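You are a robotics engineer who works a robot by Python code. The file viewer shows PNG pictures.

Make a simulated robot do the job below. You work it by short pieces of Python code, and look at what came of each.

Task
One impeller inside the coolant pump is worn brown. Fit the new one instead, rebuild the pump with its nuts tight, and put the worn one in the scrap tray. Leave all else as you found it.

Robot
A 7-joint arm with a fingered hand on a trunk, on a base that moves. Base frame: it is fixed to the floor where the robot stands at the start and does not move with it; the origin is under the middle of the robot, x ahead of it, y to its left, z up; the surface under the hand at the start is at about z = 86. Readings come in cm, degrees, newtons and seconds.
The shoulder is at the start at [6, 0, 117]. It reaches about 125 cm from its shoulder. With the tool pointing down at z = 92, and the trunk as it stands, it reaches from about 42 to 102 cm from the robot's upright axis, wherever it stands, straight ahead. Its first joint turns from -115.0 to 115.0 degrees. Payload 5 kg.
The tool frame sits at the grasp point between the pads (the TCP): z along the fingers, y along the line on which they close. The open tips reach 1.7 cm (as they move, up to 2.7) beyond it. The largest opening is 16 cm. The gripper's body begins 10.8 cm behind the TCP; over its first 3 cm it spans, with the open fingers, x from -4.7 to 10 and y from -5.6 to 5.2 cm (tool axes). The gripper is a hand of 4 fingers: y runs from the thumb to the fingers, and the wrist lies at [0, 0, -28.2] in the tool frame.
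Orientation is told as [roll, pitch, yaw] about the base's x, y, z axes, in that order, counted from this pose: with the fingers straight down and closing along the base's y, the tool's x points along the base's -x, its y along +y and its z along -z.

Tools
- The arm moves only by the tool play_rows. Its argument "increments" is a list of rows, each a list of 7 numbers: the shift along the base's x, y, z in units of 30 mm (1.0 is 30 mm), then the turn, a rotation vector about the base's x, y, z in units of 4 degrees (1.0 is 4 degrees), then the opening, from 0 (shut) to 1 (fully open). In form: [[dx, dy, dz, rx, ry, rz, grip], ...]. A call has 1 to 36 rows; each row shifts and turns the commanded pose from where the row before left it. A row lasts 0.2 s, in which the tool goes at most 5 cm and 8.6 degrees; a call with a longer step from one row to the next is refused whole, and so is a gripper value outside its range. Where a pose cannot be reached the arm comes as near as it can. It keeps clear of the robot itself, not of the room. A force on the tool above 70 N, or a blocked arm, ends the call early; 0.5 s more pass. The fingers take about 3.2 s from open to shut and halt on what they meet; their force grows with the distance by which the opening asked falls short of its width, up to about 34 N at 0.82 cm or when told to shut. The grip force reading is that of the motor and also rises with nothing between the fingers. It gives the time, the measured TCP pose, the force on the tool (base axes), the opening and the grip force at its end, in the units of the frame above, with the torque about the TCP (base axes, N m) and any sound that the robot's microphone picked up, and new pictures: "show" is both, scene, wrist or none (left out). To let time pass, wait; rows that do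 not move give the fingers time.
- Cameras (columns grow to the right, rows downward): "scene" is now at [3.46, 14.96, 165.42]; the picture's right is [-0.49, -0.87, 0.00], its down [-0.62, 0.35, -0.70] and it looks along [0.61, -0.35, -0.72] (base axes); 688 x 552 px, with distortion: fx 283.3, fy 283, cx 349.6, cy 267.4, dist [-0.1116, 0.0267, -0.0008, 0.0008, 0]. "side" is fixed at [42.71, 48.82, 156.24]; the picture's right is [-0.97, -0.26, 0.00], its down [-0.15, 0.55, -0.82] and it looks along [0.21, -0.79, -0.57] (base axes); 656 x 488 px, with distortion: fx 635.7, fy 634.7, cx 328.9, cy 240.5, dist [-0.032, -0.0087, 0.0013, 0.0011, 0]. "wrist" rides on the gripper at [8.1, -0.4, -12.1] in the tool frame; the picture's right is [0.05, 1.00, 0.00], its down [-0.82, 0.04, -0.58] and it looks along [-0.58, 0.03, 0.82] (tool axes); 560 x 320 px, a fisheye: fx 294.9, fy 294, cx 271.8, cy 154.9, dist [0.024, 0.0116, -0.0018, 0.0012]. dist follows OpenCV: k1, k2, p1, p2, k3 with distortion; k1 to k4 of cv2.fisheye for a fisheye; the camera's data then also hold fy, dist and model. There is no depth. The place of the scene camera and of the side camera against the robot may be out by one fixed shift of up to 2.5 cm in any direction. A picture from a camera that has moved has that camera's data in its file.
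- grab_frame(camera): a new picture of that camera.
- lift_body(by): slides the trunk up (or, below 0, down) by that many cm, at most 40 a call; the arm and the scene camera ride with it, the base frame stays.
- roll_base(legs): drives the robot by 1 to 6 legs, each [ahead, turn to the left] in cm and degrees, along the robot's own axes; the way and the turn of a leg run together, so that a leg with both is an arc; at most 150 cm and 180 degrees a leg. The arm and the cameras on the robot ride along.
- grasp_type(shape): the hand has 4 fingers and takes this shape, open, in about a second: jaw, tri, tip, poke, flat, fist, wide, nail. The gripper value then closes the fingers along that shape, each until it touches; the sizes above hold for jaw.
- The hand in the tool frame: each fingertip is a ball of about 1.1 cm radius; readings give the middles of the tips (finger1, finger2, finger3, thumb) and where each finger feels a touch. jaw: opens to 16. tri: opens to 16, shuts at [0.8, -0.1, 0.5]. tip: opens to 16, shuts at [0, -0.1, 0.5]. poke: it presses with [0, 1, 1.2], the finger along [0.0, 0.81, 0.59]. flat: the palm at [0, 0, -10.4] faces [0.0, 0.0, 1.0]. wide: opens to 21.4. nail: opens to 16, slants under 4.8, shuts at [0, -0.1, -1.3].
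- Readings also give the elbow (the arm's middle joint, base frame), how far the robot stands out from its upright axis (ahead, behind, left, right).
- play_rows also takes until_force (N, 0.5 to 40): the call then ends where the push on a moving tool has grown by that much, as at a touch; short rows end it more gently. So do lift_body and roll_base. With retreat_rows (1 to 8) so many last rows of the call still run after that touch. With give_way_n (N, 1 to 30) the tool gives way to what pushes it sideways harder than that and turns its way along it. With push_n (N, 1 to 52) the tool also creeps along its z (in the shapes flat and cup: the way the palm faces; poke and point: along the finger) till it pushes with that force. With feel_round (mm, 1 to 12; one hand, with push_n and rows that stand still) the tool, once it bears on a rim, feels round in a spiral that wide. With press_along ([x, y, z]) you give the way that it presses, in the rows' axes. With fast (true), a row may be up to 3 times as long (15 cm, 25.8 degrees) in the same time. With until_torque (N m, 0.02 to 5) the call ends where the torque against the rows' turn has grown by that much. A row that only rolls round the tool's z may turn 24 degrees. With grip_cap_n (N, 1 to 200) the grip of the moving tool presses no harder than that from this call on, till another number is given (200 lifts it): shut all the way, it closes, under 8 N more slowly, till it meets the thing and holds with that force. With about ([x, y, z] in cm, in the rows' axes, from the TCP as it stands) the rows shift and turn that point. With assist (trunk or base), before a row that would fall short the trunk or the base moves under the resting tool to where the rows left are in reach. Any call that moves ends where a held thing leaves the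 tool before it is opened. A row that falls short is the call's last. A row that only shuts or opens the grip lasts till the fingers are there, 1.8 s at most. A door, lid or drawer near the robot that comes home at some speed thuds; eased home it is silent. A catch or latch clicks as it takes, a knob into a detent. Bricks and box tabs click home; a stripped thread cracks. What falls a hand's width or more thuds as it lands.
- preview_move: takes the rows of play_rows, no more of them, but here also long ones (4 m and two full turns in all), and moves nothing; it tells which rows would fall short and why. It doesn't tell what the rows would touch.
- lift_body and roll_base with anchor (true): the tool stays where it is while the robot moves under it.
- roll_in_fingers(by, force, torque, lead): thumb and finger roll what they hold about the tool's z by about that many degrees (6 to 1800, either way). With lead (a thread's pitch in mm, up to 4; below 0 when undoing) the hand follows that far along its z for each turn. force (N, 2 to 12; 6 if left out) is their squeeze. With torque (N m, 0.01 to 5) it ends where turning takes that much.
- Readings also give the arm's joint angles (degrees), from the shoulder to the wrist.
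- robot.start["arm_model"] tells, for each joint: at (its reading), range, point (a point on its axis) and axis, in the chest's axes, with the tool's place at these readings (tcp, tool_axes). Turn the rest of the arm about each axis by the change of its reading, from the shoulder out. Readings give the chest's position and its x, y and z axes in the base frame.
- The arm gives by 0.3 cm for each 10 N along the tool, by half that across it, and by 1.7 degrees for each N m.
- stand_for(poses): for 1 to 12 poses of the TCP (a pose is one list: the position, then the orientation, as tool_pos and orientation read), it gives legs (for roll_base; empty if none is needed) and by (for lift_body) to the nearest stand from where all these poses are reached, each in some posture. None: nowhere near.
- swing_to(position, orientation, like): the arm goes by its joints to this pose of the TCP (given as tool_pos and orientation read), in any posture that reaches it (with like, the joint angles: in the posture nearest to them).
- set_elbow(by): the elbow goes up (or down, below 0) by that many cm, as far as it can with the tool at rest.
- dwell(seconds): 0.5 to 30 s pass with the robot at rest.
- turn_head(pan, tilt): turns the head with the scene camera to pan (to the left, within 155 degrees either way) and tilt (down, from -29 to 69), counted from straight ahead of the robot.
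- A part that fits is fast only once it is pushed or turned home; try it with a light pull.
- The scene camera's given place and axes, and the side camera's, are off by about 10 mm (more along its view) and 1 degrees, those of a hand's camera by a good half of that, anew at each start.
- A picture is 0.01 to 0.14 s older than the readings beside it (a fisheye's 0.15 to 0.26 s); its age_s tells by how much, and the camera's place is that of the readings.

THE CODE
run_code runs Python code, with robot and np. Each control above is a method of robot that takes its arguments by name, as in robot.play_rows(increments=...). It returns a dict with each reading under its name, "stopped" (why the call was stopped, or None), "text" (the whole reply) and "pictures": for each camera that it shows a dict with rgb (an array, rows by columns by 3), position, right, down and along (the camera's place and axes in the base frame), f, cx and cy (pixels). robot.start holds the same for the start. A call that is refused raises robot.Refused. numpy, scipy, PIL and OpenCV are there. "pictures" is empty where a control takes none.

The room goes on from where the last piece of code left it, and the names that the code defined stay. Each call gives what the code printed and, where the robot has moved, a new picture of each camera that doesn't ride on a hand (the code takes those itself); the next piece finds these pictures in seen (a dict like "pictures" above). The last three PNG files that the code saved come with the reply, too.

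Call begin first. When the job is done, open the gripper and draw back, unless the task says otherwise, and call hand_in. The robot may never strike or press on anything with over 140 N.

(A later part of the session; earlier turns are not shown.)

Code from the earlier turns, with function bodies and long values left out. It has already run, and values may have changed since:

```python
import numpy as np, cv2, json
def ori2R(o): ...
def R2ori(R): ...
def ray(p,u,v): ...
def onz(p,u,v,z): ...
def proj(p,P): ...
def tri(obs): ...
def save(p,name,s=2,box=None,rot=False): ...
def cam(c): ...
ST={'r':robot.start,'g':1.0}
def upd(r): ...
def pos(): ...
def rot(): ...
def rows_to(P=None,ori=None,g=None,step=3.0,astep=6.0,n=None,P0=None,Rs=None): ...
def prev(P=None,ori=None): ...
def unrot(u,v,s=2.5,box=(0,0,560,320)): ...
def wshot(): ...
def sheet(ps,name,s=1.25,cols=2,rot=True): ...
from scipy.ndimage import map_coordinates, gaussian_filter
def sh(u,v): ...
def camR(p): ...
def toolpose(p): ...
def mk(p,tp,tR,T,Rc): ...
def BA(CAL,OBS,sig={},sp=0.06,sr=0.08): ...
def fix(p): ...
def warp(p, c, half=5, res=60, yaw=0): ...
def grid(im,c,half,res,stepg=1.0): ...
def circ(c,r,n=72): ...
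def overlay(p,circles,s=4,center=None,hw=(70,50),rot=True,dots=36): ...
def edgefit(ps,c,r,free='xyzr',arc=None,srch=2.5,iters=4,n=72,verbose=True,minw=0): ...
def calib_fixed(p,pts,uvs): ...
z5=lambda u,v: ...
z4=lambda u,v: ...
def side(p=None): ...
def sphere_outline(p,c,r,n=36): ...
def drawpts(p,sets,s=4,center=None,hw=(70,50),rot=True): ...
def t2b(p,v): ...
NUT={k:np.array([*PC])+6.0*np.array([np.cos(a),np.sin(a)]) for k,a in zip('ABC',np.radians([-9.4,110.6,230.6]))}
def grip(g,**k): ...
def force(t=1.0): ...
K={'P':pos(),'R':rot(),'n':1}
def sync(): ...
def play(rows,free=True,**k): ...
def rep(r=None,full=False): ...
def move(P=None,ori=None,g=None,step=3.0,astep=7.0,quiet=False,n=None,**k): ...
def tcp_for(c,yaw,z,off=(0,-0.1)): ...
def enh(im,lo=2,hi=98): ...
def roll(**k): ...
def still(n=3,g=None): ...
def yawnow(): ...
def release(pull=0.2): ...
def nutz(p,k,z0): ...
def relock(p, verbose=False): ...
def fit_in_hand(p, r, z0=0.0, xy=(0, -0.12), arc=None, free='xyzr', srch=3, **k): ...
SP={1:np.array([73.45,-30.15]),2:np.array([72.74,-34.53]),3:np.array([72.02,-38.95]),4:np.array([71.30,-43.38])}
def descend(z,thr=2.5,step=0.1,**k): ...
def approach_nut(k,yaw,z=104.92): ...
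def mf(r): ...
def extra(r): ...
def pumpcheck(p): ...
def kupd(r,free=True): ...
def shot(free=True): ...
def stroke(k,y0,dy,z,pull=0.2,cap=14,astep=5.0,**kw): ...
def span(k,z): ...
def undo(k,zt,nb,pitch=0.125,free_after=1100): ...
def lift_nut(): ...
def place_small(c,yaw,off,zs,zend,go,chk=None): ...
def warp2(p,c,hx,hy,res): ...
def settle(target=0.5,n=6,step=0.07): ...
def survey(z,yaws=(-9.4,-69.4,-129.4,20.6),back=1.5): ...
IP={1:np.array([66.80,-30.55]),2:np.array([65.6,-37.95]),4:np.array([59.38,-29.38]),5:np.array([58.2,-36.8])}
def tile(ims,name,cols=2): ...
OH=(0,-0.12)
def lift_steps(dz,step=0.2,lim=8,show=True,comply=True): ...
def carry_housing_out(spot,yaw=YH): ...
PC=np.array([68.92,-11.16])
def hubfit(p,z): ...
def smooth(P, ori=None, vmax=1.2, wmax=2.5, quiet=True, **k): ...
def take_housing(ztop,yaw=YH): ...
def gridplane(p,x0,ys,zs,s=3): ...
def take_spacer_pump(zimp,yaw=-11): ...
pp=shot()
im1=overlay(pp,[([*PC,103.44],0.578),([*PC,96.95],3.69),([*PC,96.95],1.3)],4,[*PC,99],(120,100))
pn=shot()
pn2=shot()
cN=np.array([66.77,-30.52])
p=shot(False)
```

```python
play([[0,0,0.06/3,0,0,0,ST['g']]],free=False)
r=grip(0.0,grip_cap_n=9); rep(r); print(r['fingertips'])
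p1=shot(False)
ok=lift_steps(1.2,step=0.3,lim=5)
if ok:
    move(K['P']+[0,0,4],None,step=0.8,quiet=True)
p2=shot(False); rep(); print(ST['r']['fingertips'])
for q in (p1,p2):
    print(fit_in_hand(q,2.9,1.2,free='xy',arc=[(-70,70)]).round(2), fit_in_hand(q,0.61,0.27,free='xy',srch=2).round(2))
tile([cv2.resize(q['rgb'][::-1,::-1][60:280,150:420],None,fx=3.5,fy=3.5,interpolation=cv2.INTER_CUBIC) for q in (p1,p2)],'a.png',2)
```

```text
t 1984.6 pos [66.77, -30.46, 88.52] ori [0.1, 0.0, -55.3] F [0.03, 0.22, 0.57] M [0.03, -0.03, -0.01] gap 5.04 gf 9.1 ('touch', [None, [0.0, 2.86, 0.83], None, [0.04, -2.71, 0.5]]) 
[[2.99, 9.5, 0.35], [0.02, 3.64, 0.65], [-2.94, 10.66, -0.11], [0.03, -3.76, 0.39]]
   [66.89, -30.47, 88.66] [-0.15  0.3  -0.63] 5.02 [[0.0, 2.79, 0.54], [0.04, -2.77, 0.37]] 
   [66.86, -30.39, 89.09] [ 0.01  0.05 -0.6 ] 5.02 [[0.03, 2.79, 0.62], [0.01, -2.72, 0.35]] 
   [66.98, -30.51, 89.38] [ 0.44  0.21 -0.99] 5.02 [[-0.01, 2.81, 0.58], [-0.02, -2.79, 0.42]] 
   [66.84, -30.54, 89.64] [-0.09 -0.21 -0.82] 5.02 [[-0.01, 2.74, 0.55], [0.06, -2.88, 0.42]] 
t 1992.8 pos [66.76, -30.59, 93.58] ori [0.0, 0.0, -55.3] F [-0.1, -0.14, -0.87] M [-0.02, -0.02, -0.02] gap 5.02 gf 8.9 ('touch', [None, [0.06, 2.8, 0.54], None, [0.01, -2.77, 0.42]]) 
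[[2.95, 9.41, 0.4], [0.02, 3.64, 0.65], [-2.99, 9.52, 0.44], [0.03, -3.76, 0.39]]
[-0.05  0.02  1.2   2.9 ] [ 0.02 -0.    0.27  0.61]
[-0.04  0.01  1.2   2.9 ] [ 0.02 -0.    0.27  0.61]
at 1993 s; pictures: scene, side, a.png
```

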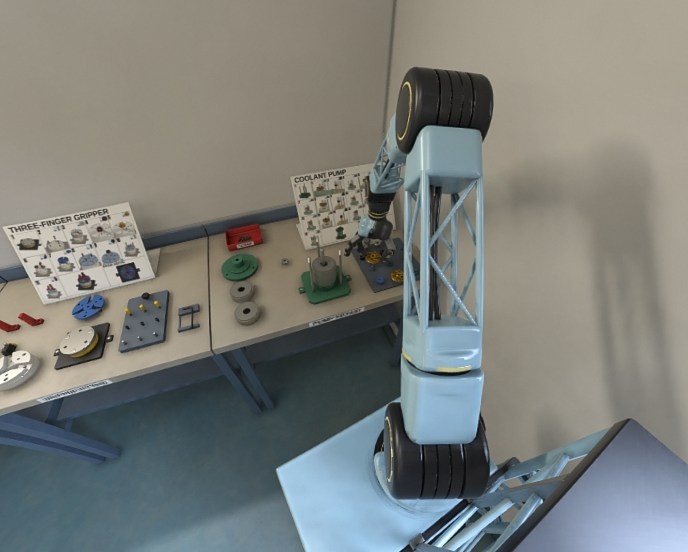

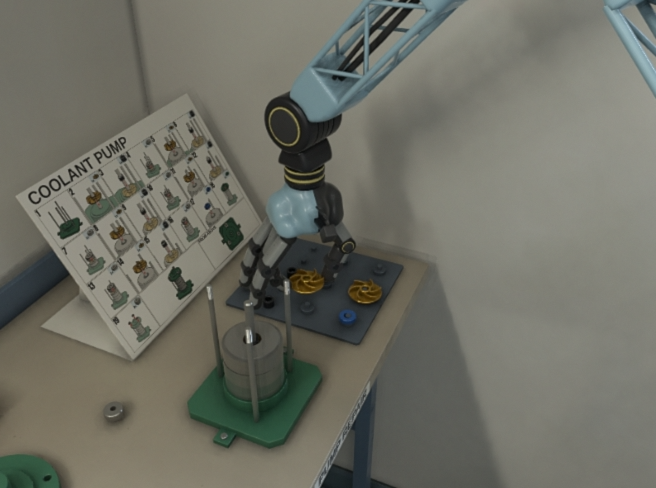

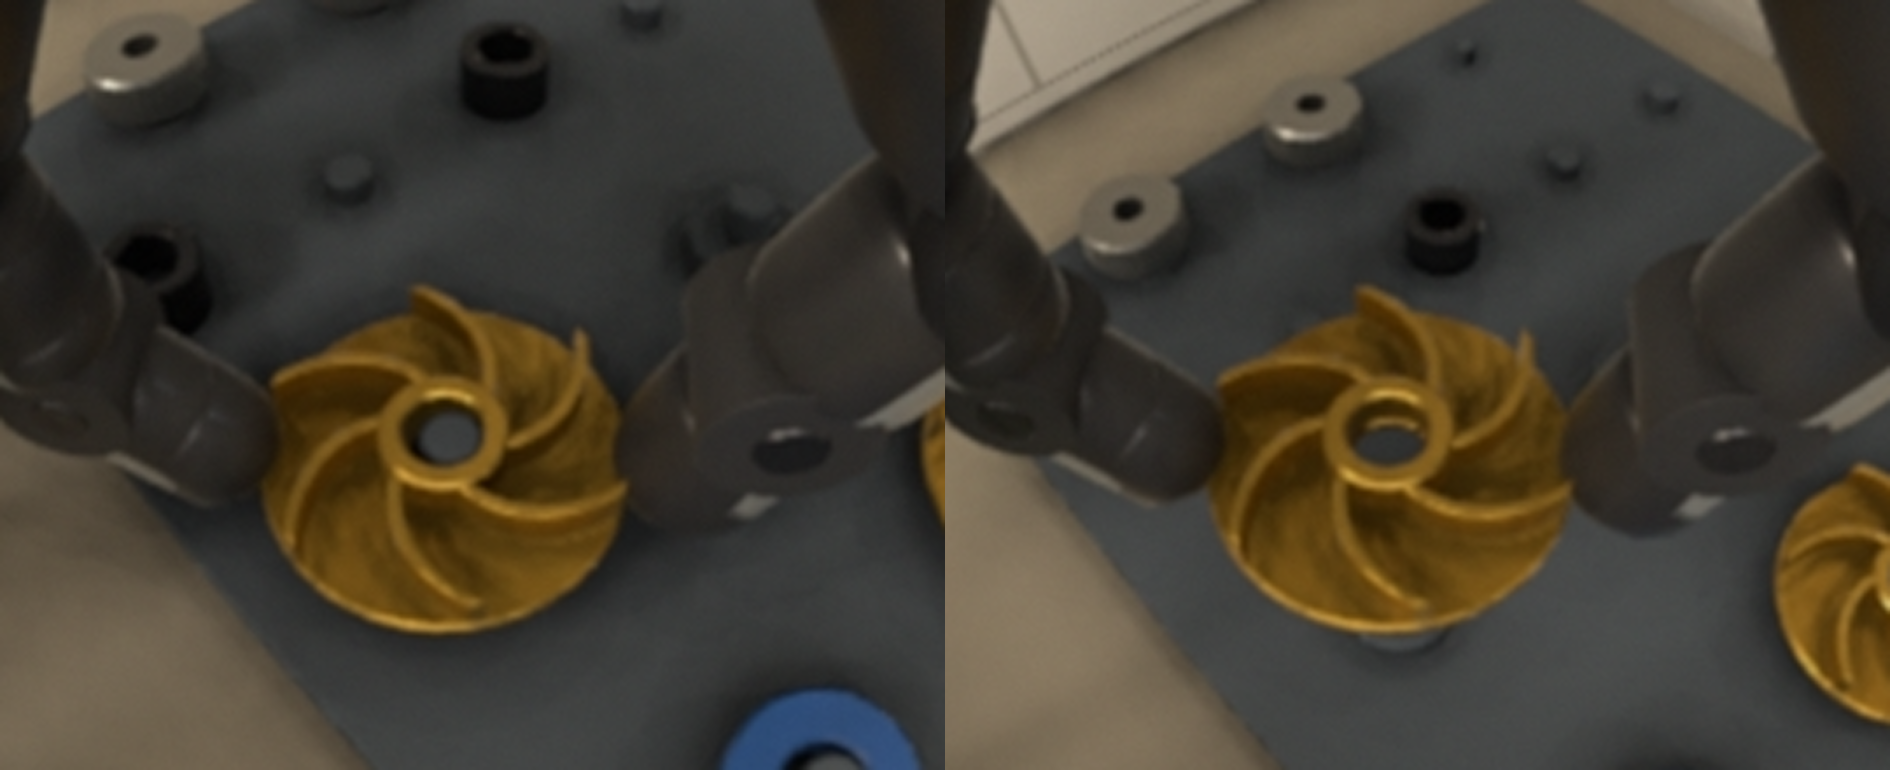

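```python
move([K['P'][0],K['P'][1],110],None,step=1.5,quiet=True)
smooth(tcp_for(PC,-11,110,(0,0)),[0,0,-11],vmax=1.5,wmax=3)
move(tcp_for(PC,-11,107,(0,0)),[0,0,-11],step=1,quiet=True)
q1=shot()
def rods(p,keys='ABC',off=(0,0),verbose=False):
    out={}
    for k in keys:
        x=edgefit([p],[NUT[k][0]+off[0],NUT[k][1]+off[1],104.45],0.37,free='xy',arc=[(80,280)],srch=3,verbose=verbose); out[k]=x[:2]
    return out
R0d=rods(pp,'BC',verbose=True); R1d=rods(q1,'BC',verbose=True)
print(fit_in_hand(q1,2.9,1.2,free='xy',arc=[(-70,70)]).round(2), fit_in_hand(q1,0.61,0.27,free='xy',srch=2).round(2))
tile([overlay(q,[([*Rd['B'],104.45],0.37),([*Rd['C'],104.45],0.37),([*PC,103.44],0.578)],4,[*PC,101.5],(120,100)) for q,Rd in ((pp,R0d),(q1,R1d))],'a.png',2)
```

```text
circle [ 66.833  -5.597 104.45    0.37 ] med 0.12 n 72
circle [ 65.094 -15.781 104.45    0.37 ] med 0.1 n 72
circle [ 66.723  -5.675 104.45    0.37 ] med 0.01 n 72
circle [ 65.058 -15.773 104.45    0.37 ] med 0.35 n 70
[-0.21  0.01  1.2   2.9 ] [0.02 0.01 0.27 0.61]
at 2002 s; pictures: scene, side, a.png
```

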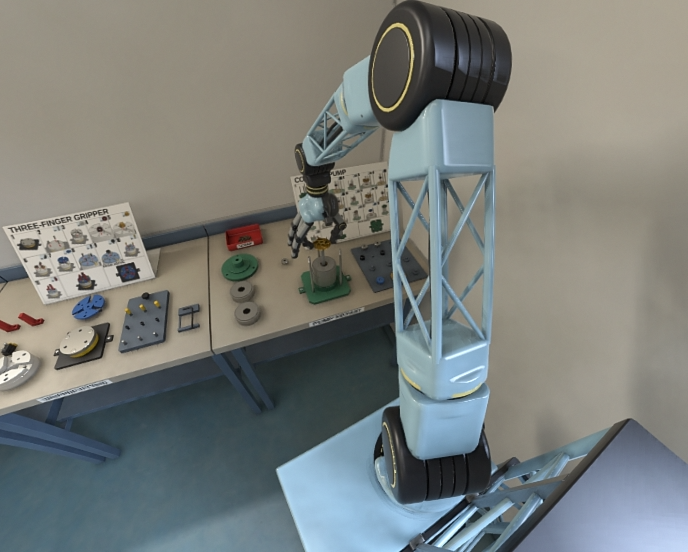

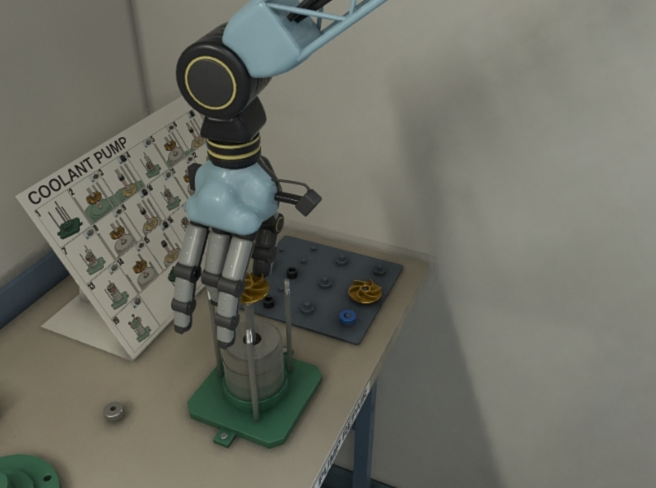

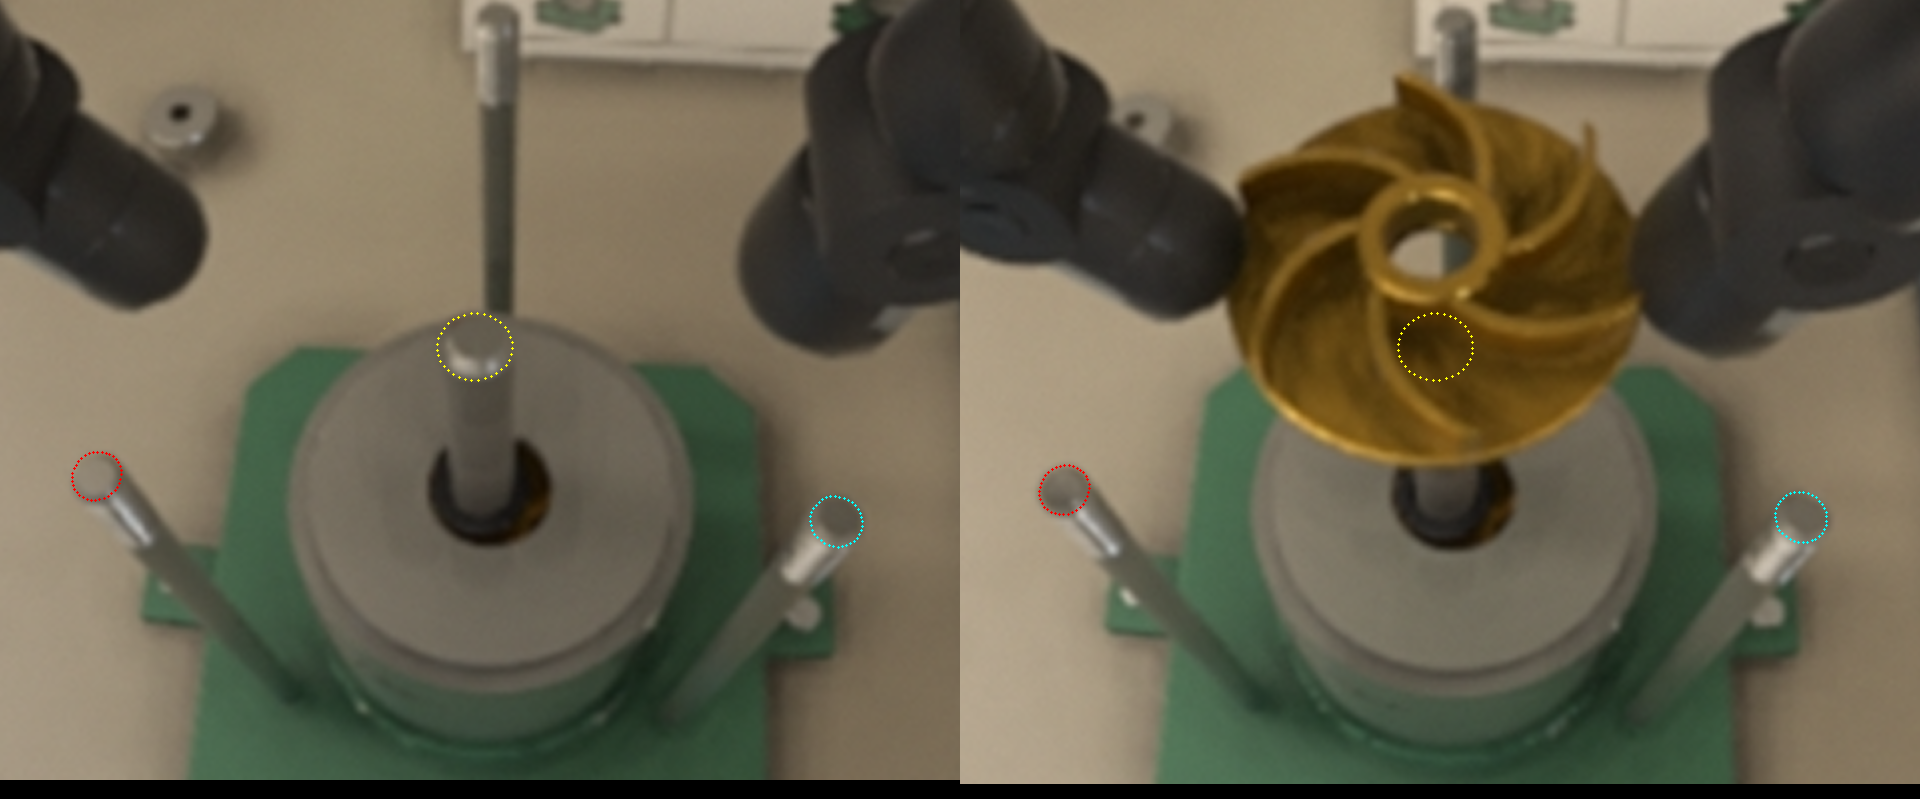

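```python
def sidescan(p,c,zs,half=1.0,n=201):
    # brightness profiles across a vertical rod at c, square to the line of sight
    d=np.array(c)-p['position'][:2]; d/=np.linalg.norm(d); t=np.array([-d[1],d[0]])
    s=np.linspace(-half,half,n); im=p['rgb'].astype(np.float32); out=[]
    for z in zs:
        uv=proj(p,np.stack([c[0]+s*t[0],c[1]+s*t[1],np.full(n,z)],1))
        out.append(np.stack([map_coordinates(im[...,k],[uv[:,1],uv[:,0]],order=3) for k in range(3)],-1))
    return s,np.array(out),t
def rodedges(p,c,zs,r,half=None):
    s,pr,t=sidescan(p,c,zs,half or r+0.35); m=pr.mean(0)
    from scipy.ndimage import gaussian_filter1d
    g=np.linalg.norm(gaussian_filter1d(m,4,axis=0,order=1),axis=1)
    L=s[(s<-r+0.25)][g[(s<-r+0.25)].argmax()]; Rr=s[(s>r-0.25)][g[(s>r-0.25)].argmax()]
    return round((L+Rr)/2,3),round((Rr-L)/2,3),t.round(2)
for zs in (np.linspace(102,103,6),np.linspace(100.5,102,6),np.linspace(99.5,100.5,6),np.linspace(97.2,98.0,6)):
    print(zs[0],rodedges(pp,PC,zs,0.6))
print('q1',rodedges(q1,PC,np.linspace(97.2,98.0,6),0.6))
for k in 'ABC':
    print(k,rodedges(pp,NUT[k],np.linspace(103,104,6),0.38),rodedges(pp,NUT[k],np.linspace(98,101,6),0.38),rodedges(q1,NUT[k],np.linspace(103,104,6),0.38))
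a=cv2.resize(p2['rgb'][::-1,::-1][100:260,200:360],None,fx=4,fy=4,interpolation=cv2.INTER_CUBIC); b=cv2.resize(q1['rgb'][::-1,::-1][100:260,200:360],None,fx=4,fy=4,interpolation=cv2.INTER_CUBIC)
tile([a,b,((a.astype(int)+b)//2).astype(np.uint8)],'a.png',3)
```

```text
102.0 (np.float64(0.01), np.float64(0.361), array([0.06, 1.  ]))
100.5 (np.float64(-0.062), np.float64(0.546), array([0.06, 1.  ]))
99.5 (np.float64(-0.066), np.float64(0.522), array([0.06, 1.  ]))
97.2 (np.float64(-0.043), np.float64(0.632), array([0.06, 1.  ]))
q1 (np.float64(-0.09), np.float64(0.632), array([0.07, 1.  ]))
A (np.float64(-0.142), np.float64(0.303), array([0.1 , 0.99])) (np.float64(-0.058), np.float64(0.336), array([0.1 , 0.99])) (np.float64(-0.175), np.float64(0.321), array([0.11, 0.99]))
B (np.float64(-0.135), np.float64(0.303), array([-0.65,  0.76])) (np.float64(-0.058), np.float64(0.336), array([-0.65,  0.76])) (np.float64(-0.113), np.float64(0.318), array([-0.64,  0.77]))
C (np.float64(-0.084), np.float64(0.383), array([0.75, 0.66])) (np.float64(-0.044), np.float64(0.394), array([0.75, 0.66])) (np.float64(-0.204), np.float64(0.336), array([0.76, 0.65]))
at 2002 s; pictures: a.png
```

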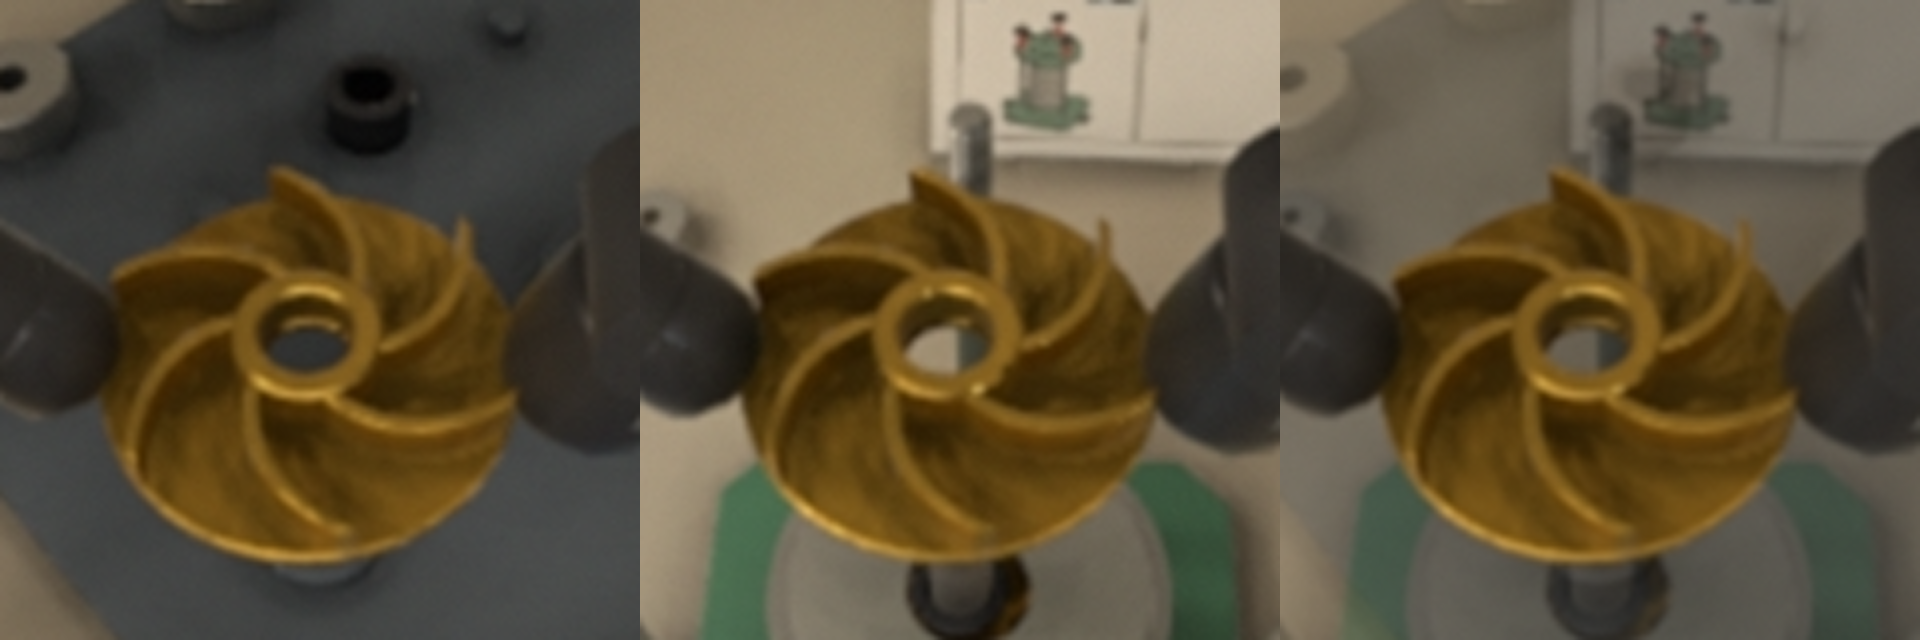

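```python
SH0=np.array([68.95,-11.22])
def shaft_at(p):
    Rd=rods(p,'BC'); d=np.array([Rd[k]-R0d[k] for k in 'BC']); return SH0+d.mean(0), d
def align(offt,z,show=True):
    p=shot(False); s,d=shaft_at(p); h=t2b(p,np.array(offt,float)); h=np.ravel(h)
    e=s-h[:2]
    if show: print('shaft',s.round(2),'part',h.round(2),'err',e.round(2),'d',d.round(2).tolist(),'K',K['P'].round(2))
    return p,e
move([K['P'][0],K['P'][1],105.6],None,step=0.5,quiet=True)
p,e=align((0,0,1.2),105.6)
play([[e[0]/3,e[1]/3,0,0,0,0,0]]+still(2),free=False)
p,e=align((0,0,1.2),105.6)
tile([overlay(p,[([*shaft_at(p)[0],103.44],0.578)],4,[*PC,101.5],(130,100))],'a.png',2)
```

```text
shaft [ 68.97 -11.25] part [ 69.02 -11.16 104.41] err [-0.05 -0.08] d [[-0.02, -0.07], [0.05, 0.01]] K [ 68.97 -11.17 105.58]
shaft [ 68.91 -11.21] part [ 68.89 -11.26 104.43] err [0.02 0.06] d [[-0.07, -0.02], [-0.0, 0.05]] K [ 68.91 -11.25 105.58]
at 2006 s; pictures: scene, side, a.png
```

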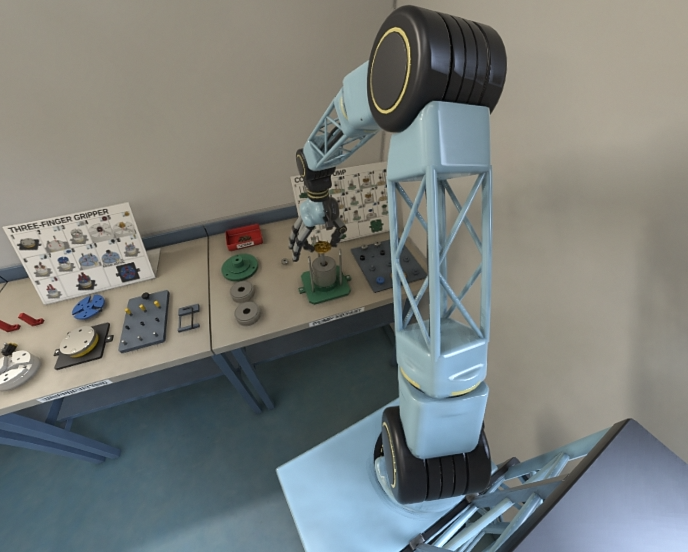

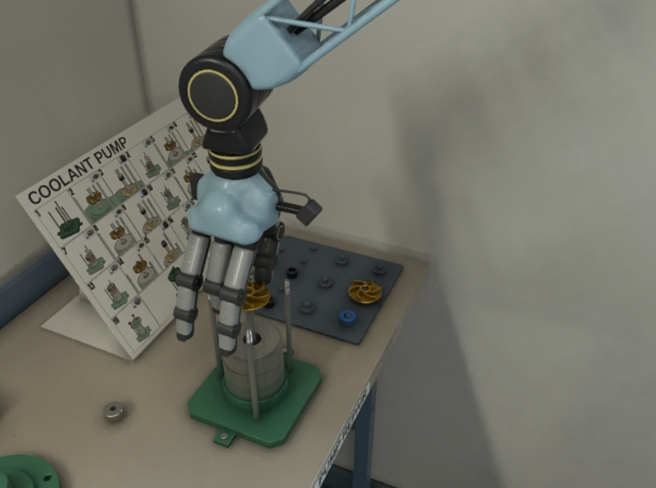

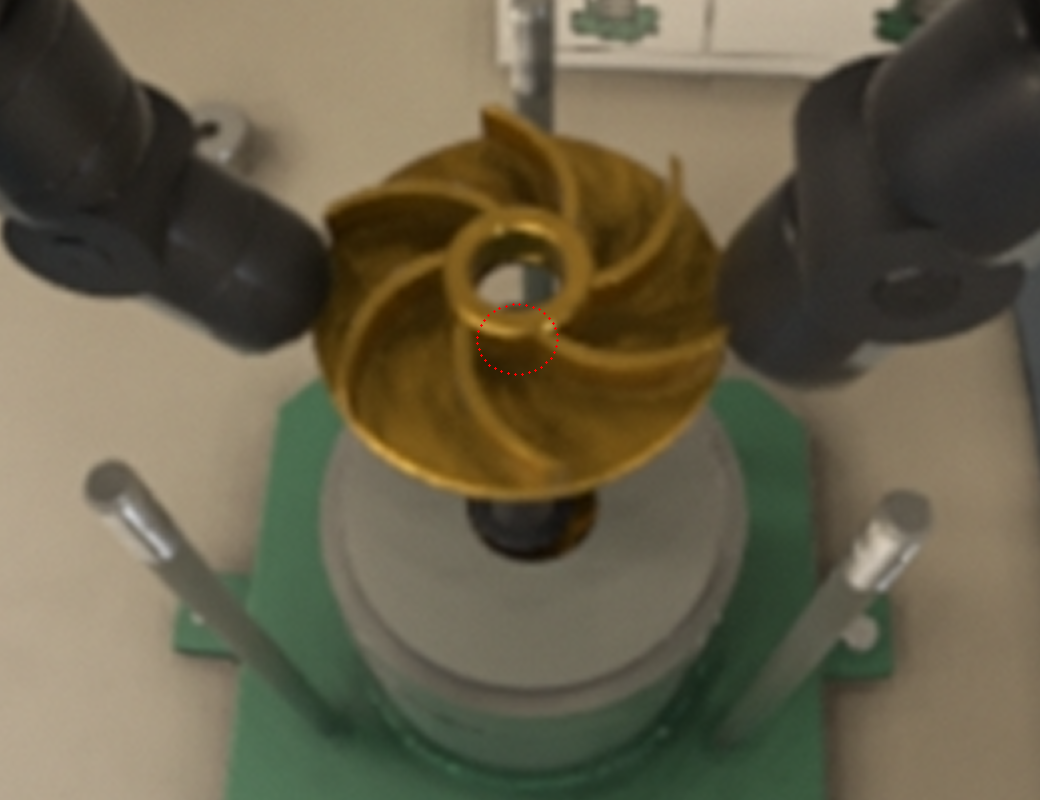

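```python
def down_steps(zend,step=0.2,lim=4,fz=2.5,show=True,gain=0.015):
    # goes down in steps, giving way sideways; ends at zend or where it bears with fz
    F=np.array(mf(ST['r']))
    while K['P'][2]>zend+0.02:
        st=min(step,K['P'][2]-zend)
        d=np.clip(gain*F[:2],-0.05,0.05)*(np.abs(F[:2])>0.7)
        r=play([[d[0]/6,d[1]/6,-st/6,0,0,0,ST['g']]]*2+still(3),free=False,until_force=lim); F=np.array(mf(r))
        if show: print('  ',r['tool_pos'],F,r['finger_gap'],r.get('touch',[0]*4)[1::2],extra(r)[:30])
        if extra(r) or F[2]>fz: return False
    return True
play([[0.01/3,0.03/3,-0.4/3,0,0,0,0]]+still(2),free=False)
ok=down_steps(103.4,step=0.2,fz=1.5)
p=shot(False)
tile([overlay(p,[([*shaft_at(p)[0],103.44],0.578)],4,[*PC,101.5],(130,100))],'a.png',2)
```

```text
[68.98, -11.24, 105.13] [ 0.14 -0.1  -0.95] 5.05 [[0.03, 2.73, 0.56], [-0.02, -2.83, 0.38]] 
   [68.89, -11.29, 104.7] [-0.21  0.22 -0.8 ] 5.05 [[0.03, 2.79, 0.63], [-0.06, -2.88, 0.38]] 
   [68.98, -11.22, 104.56] [ 0.14 -0.08 -0.61] 5.05 [[0.02, 2.78, 0.62], [-0.04, -2.81, 0.45]] 
   [68.82, -11.17, 104.35] [-0.51  1.65  0.21] 5.07 [[0.07, 2.86, 0.57], [-0.02, -2.86, 0.45]] 
   [68.9, -11.22, 104.19] [-0.67  0.74 -0.43] 5.1 [[0.05, 2.82, 0.56], [0.04, -2.8, 0.44]] 
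   [68.84, -11.28, 104.17] [-0.26 -0.11 -0.52] 5.1 [[-0.03, 2.77, 0.62], [0.0, -2.74, 0.41]] 
   [68.93, -11.24, 103.89] [ 0.39  1.26 -0.41] 5.1 [[-0.01, 2.91, 0.66], [-0.03, -2.73, 0.32]] 
   [68.88, -11.15, 103.62] [-0.18  0.55 -0.91] 5.1 [[0.03, 2.85, 0.59], [-0.02, -2.75, 0.38]] 
   [68.96, -11.27, 103.49] [-0.11  0.23 -0.68] 5.1 [[-0.01, 2.81, 0.62], [0.03, -2.86, 0.33]]
at 2018 s; pictures: scene, side, a.png
```

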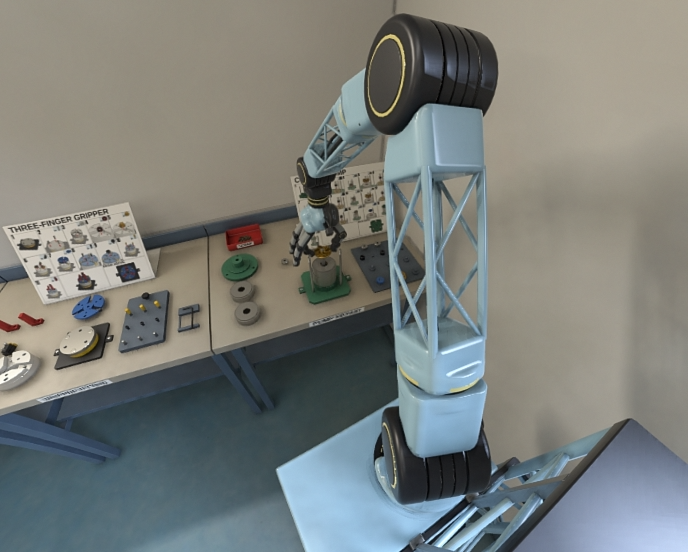

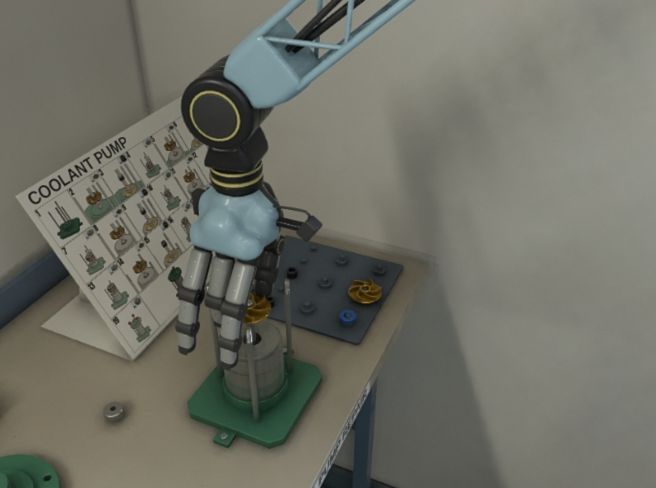

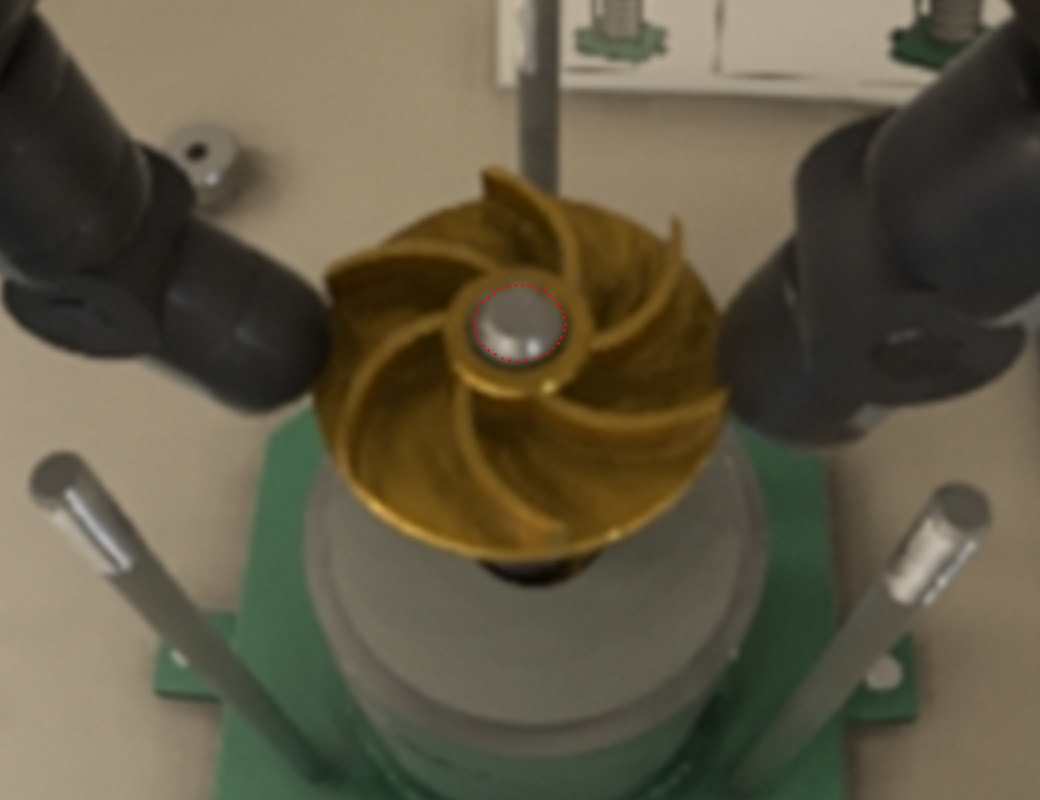

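```python
ok=down_steps(99.4,step=0.5,fz=1.5)
if ok: ok=down_steps(98.3,step=0.12,fz=0.8,lim=3)
rep()
p=shot(False)
tile([overlay(p,[],4,[*PC,98.5],(130,100))],'a.png',2)
```

```text
[68.97, -11.18, 103.07] [-0.29  0.19 -1.03] 5.1 [[0.03, 2.81, 0.5], [0.02, -2.77, 0.4]] 
   [68.89, -11.1, 102.48] [-0.08 -0.24 -0.99] 5.1 [[0.05, 2.86, 0.56], [0.0, -2.77, 0.41]] 
   [68.91, -11.15, 102.07] [-0.1  -0.16 -0.76] 5.1 [[0.03, 2.84, 0.6], [0.0, -2.86, 0.38]] 
   [68.96, -11.15, 101.39] [-0.22 -0.18 -0.52] 5.1 [[-0.08, 2.8, 0.58], [-0.03, -2.83, 0.4]] 
   [69.0, -11.24, 100.95] [-0.52  0.14 -0.94] 5.1 [[0.01, 2.82, 0.6], [0.04, -2.83, 0.46]] 
   [68.97, -11.22, 100.42] [-0.39 -0.03 -0.73] 5.1 [[-0.01, 2.75, 0.55], [0.0, -2.84, 0.39]] 
   [68.95, -11.24, 99.88] [ 0.49 -0.09 -1.07] 5.1 [[-0.02, 2.83, 0.59], [-0.01, -2.86, 0.38]] 
   [68.99, -11.04, 99.53] [-0.31  0.35 -0.89] 5.1 [[0.05, 2.8, 0.57], [0.08, -2.83, 0.38]] 
   [68.94, -11.16, 99.26] [-0.25 -0.16 -0.56] 5.1 [[-0.02, 2.81, 0.57], [-0.01, -2.84, 0.39]] 
   [68.99, -11.2, 99.23] [-0.17 -0.17 -0.59] 5.1 [[0.03, 2.8, 0.61], [0.02, -2.85, 0.44]] 
   [69.06, -11.16, 99.16] [-0.99  0.03 -0.63] 5.1 [[-0.04, 2.83, 0.59], [-0.03, -2.76, 0.39]] 
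   [68.9, -11.28, 98.96] [-0.37 -0.09 -0.81] 5.1 [[-0.03, 2.85, 0.57], [-0.02, -2.82, 0.33]] 
   [69.03, -11.13, 98.86] [-0.1   0.18  0.34] 5.1 [[0.01, 2.95, 0.64], [-0.04, -2.8, 0.28]] 
   [69.04, -11.11, 98.83] [-0.36  0.11  2.56] 5.11 [[0.03, 2.95, 0.94], [0.05, -2.77, 0.4]] 
t 2034.9 pos [69.04, -11.11, 98.83] ori [-0.1, 0.0, -10.6] F [-0.36, 0.11, 2.56] M [0.13, -0.01, 0.04] gap 5.11 gf 8.6 ('touch', [None, [0.03, 2.95, 0.94], None, [0.05, -2.77, 0.4]])
at 2036 s; pictures: scene, side, a.png
```

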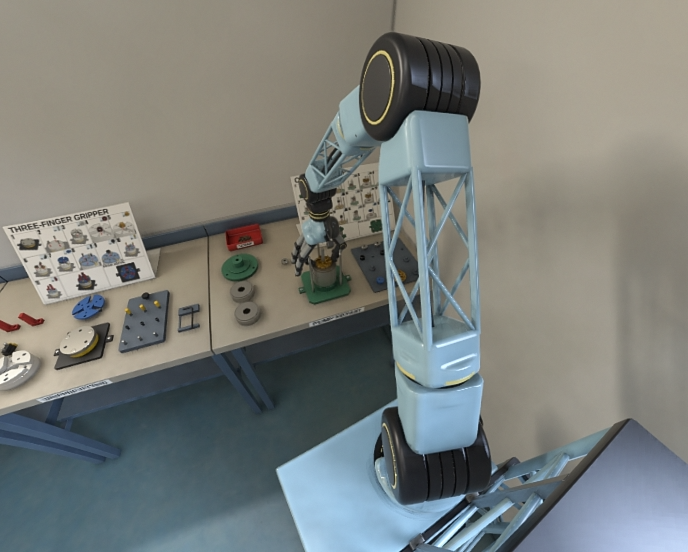

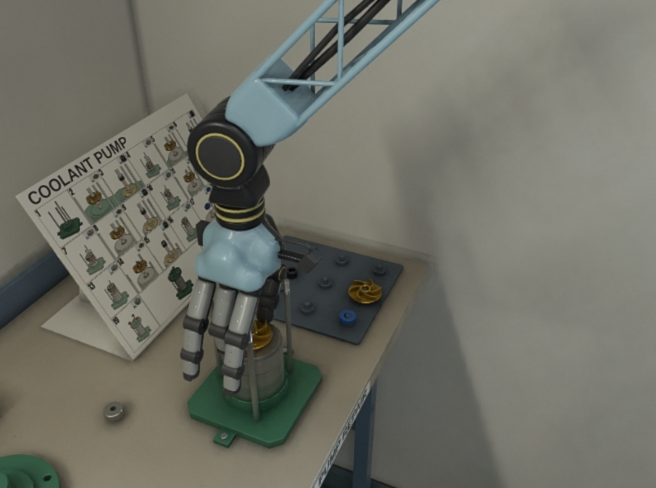

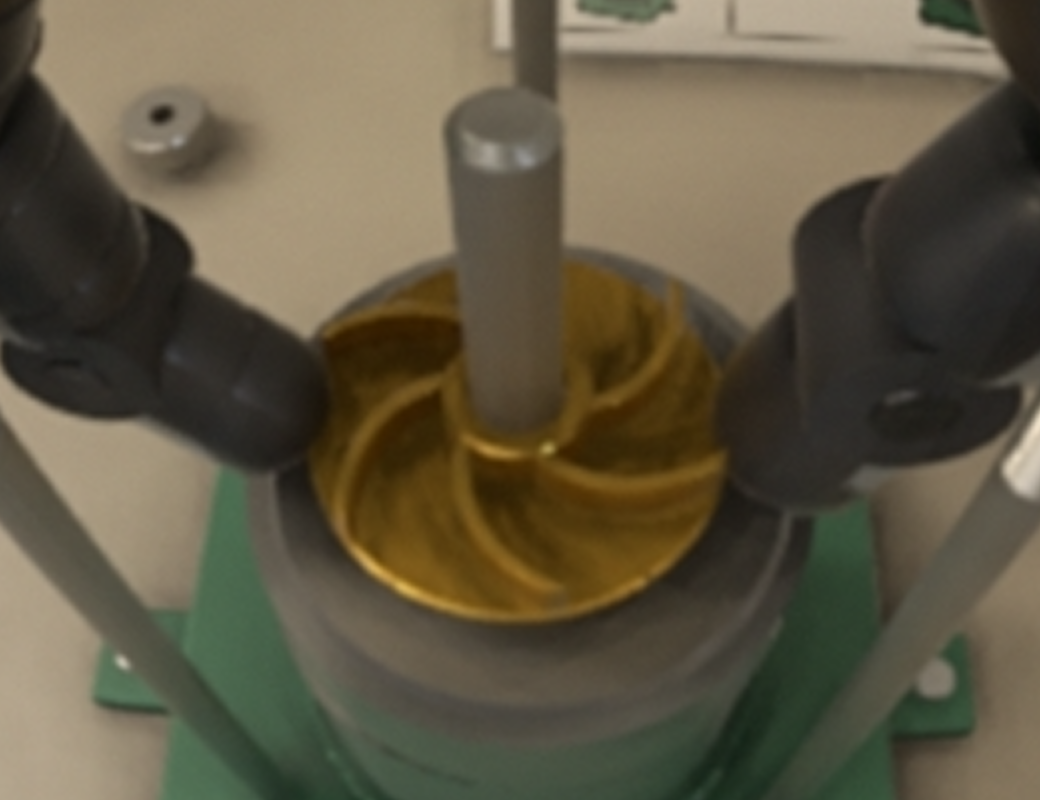

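```python
play([[0,0,0.17/3,0,0,0,0]]+still(2),free=False)
r=grip(6.6/16); rep(r)
p1=shot(False)
sync(); r=move([K['P'][0],K['P'][1],107],None,step=0.8,until_force=4,quiet=True)
p2=shot()
for q in (p1,p2):
    s=shaft_at(q)[0] if q is p2 else PC
    print(edgefit([q],[*s,97.1],2.9,free='z',arc=[(-80,80)],srch=4,verbose=False).round(2),edgefit([q],[*s,98.1],0.93,free='z',arc=[(-80,80)],srch=3,verbose=False).round(2))
tile([overlay(q,[([*PC,97.1],2.9),([*PC,98.05],0.93)],4,[*PC,98.5],(120,100)) for q in (p1,p2)],'a.png',2)
```

```text
t 2038.8 pos [69.09, -11.24, 99.01] ori [-0.2, -0.2, -10.6] F [-0.18, 0.3, -0.13] M [0.03, -0.01, 0.0] gap 6.47 gf 0.1  
[ 68.92 -11.16  97.17   2.9 ] [ 68.92 -11.16  97.73   0.93]
[ 68.95 -11.2   97.08   2.9 ] [ 68.95 -11.2   97.45   0.93]
at 2044 s; pictures: scene, side, a.png
```

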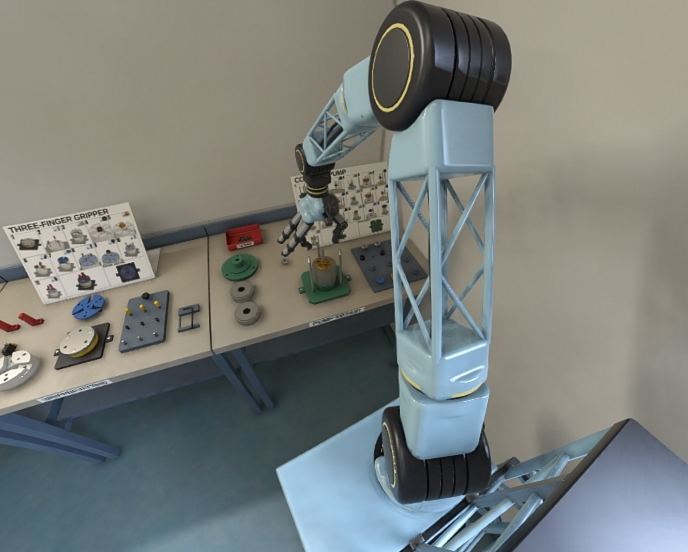

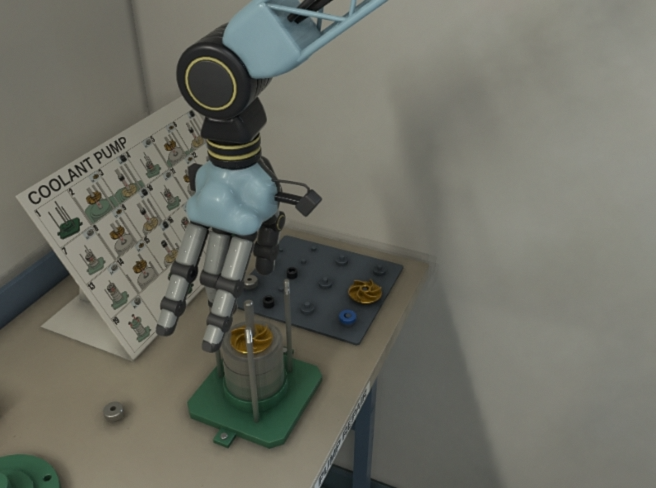

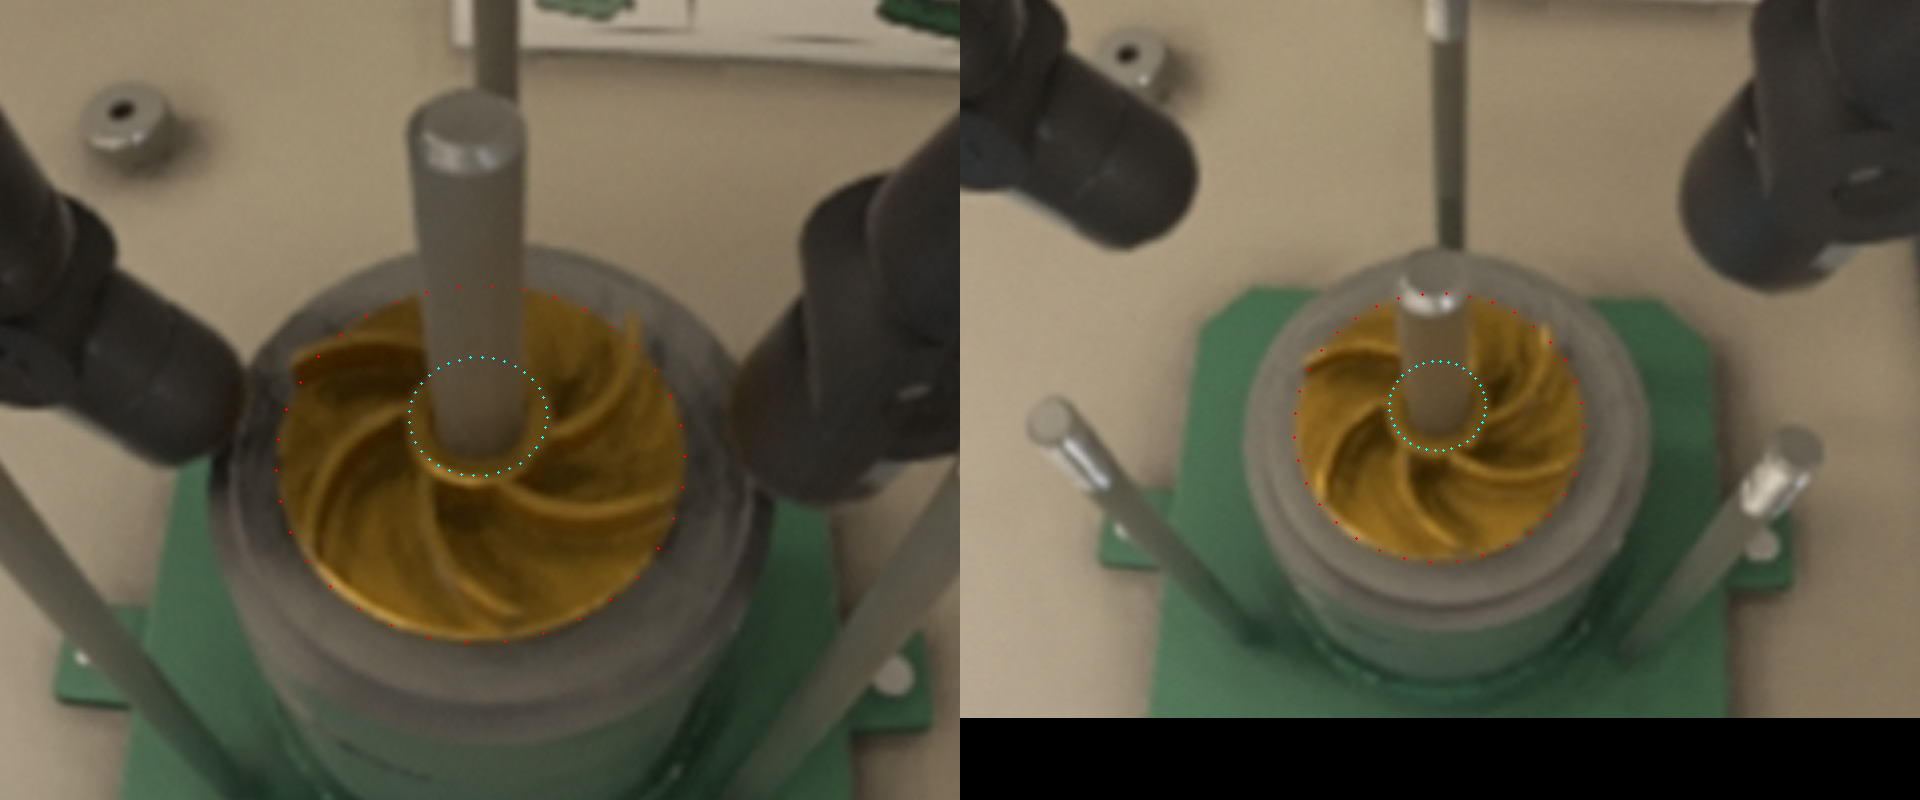

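```python
move([K['P'][0],K['P'][1],110],None,g=2.9/16,quiet=True); grip(2.9/16)
smooth(tcp_for(SP[1],-37,110,OH),[0,0,-37],vmax=2.0,wmax=4)
smooth(tcp_for(SP[1],-37,91.5,OH),[0,0,-37],vmax=1.5)
p=shot()
a=edgefit([p],[*SP[1],87.75],0.95,free='xy',arc=[(80,280)],srch=3)
b=edgefit([p],[*SP[1],86.55],0.95,free='xy',arc=[(-70,70)],srch=3)
tile([overlay(p,[([*a[:2],87.75],0.95),([*a[:2],86.55],0.95)],6,[*SP[1],87.5],(100,70))],'a.png',2)
```

```text
circle [ 73.506 -30.066  87.75    0.95 ] med 0.16 n 60
circle [ 73.417 -30.042  86.55    0.95 ] med 0.1 n 72
at 2056 s; pictures: scene, side, a.png
```

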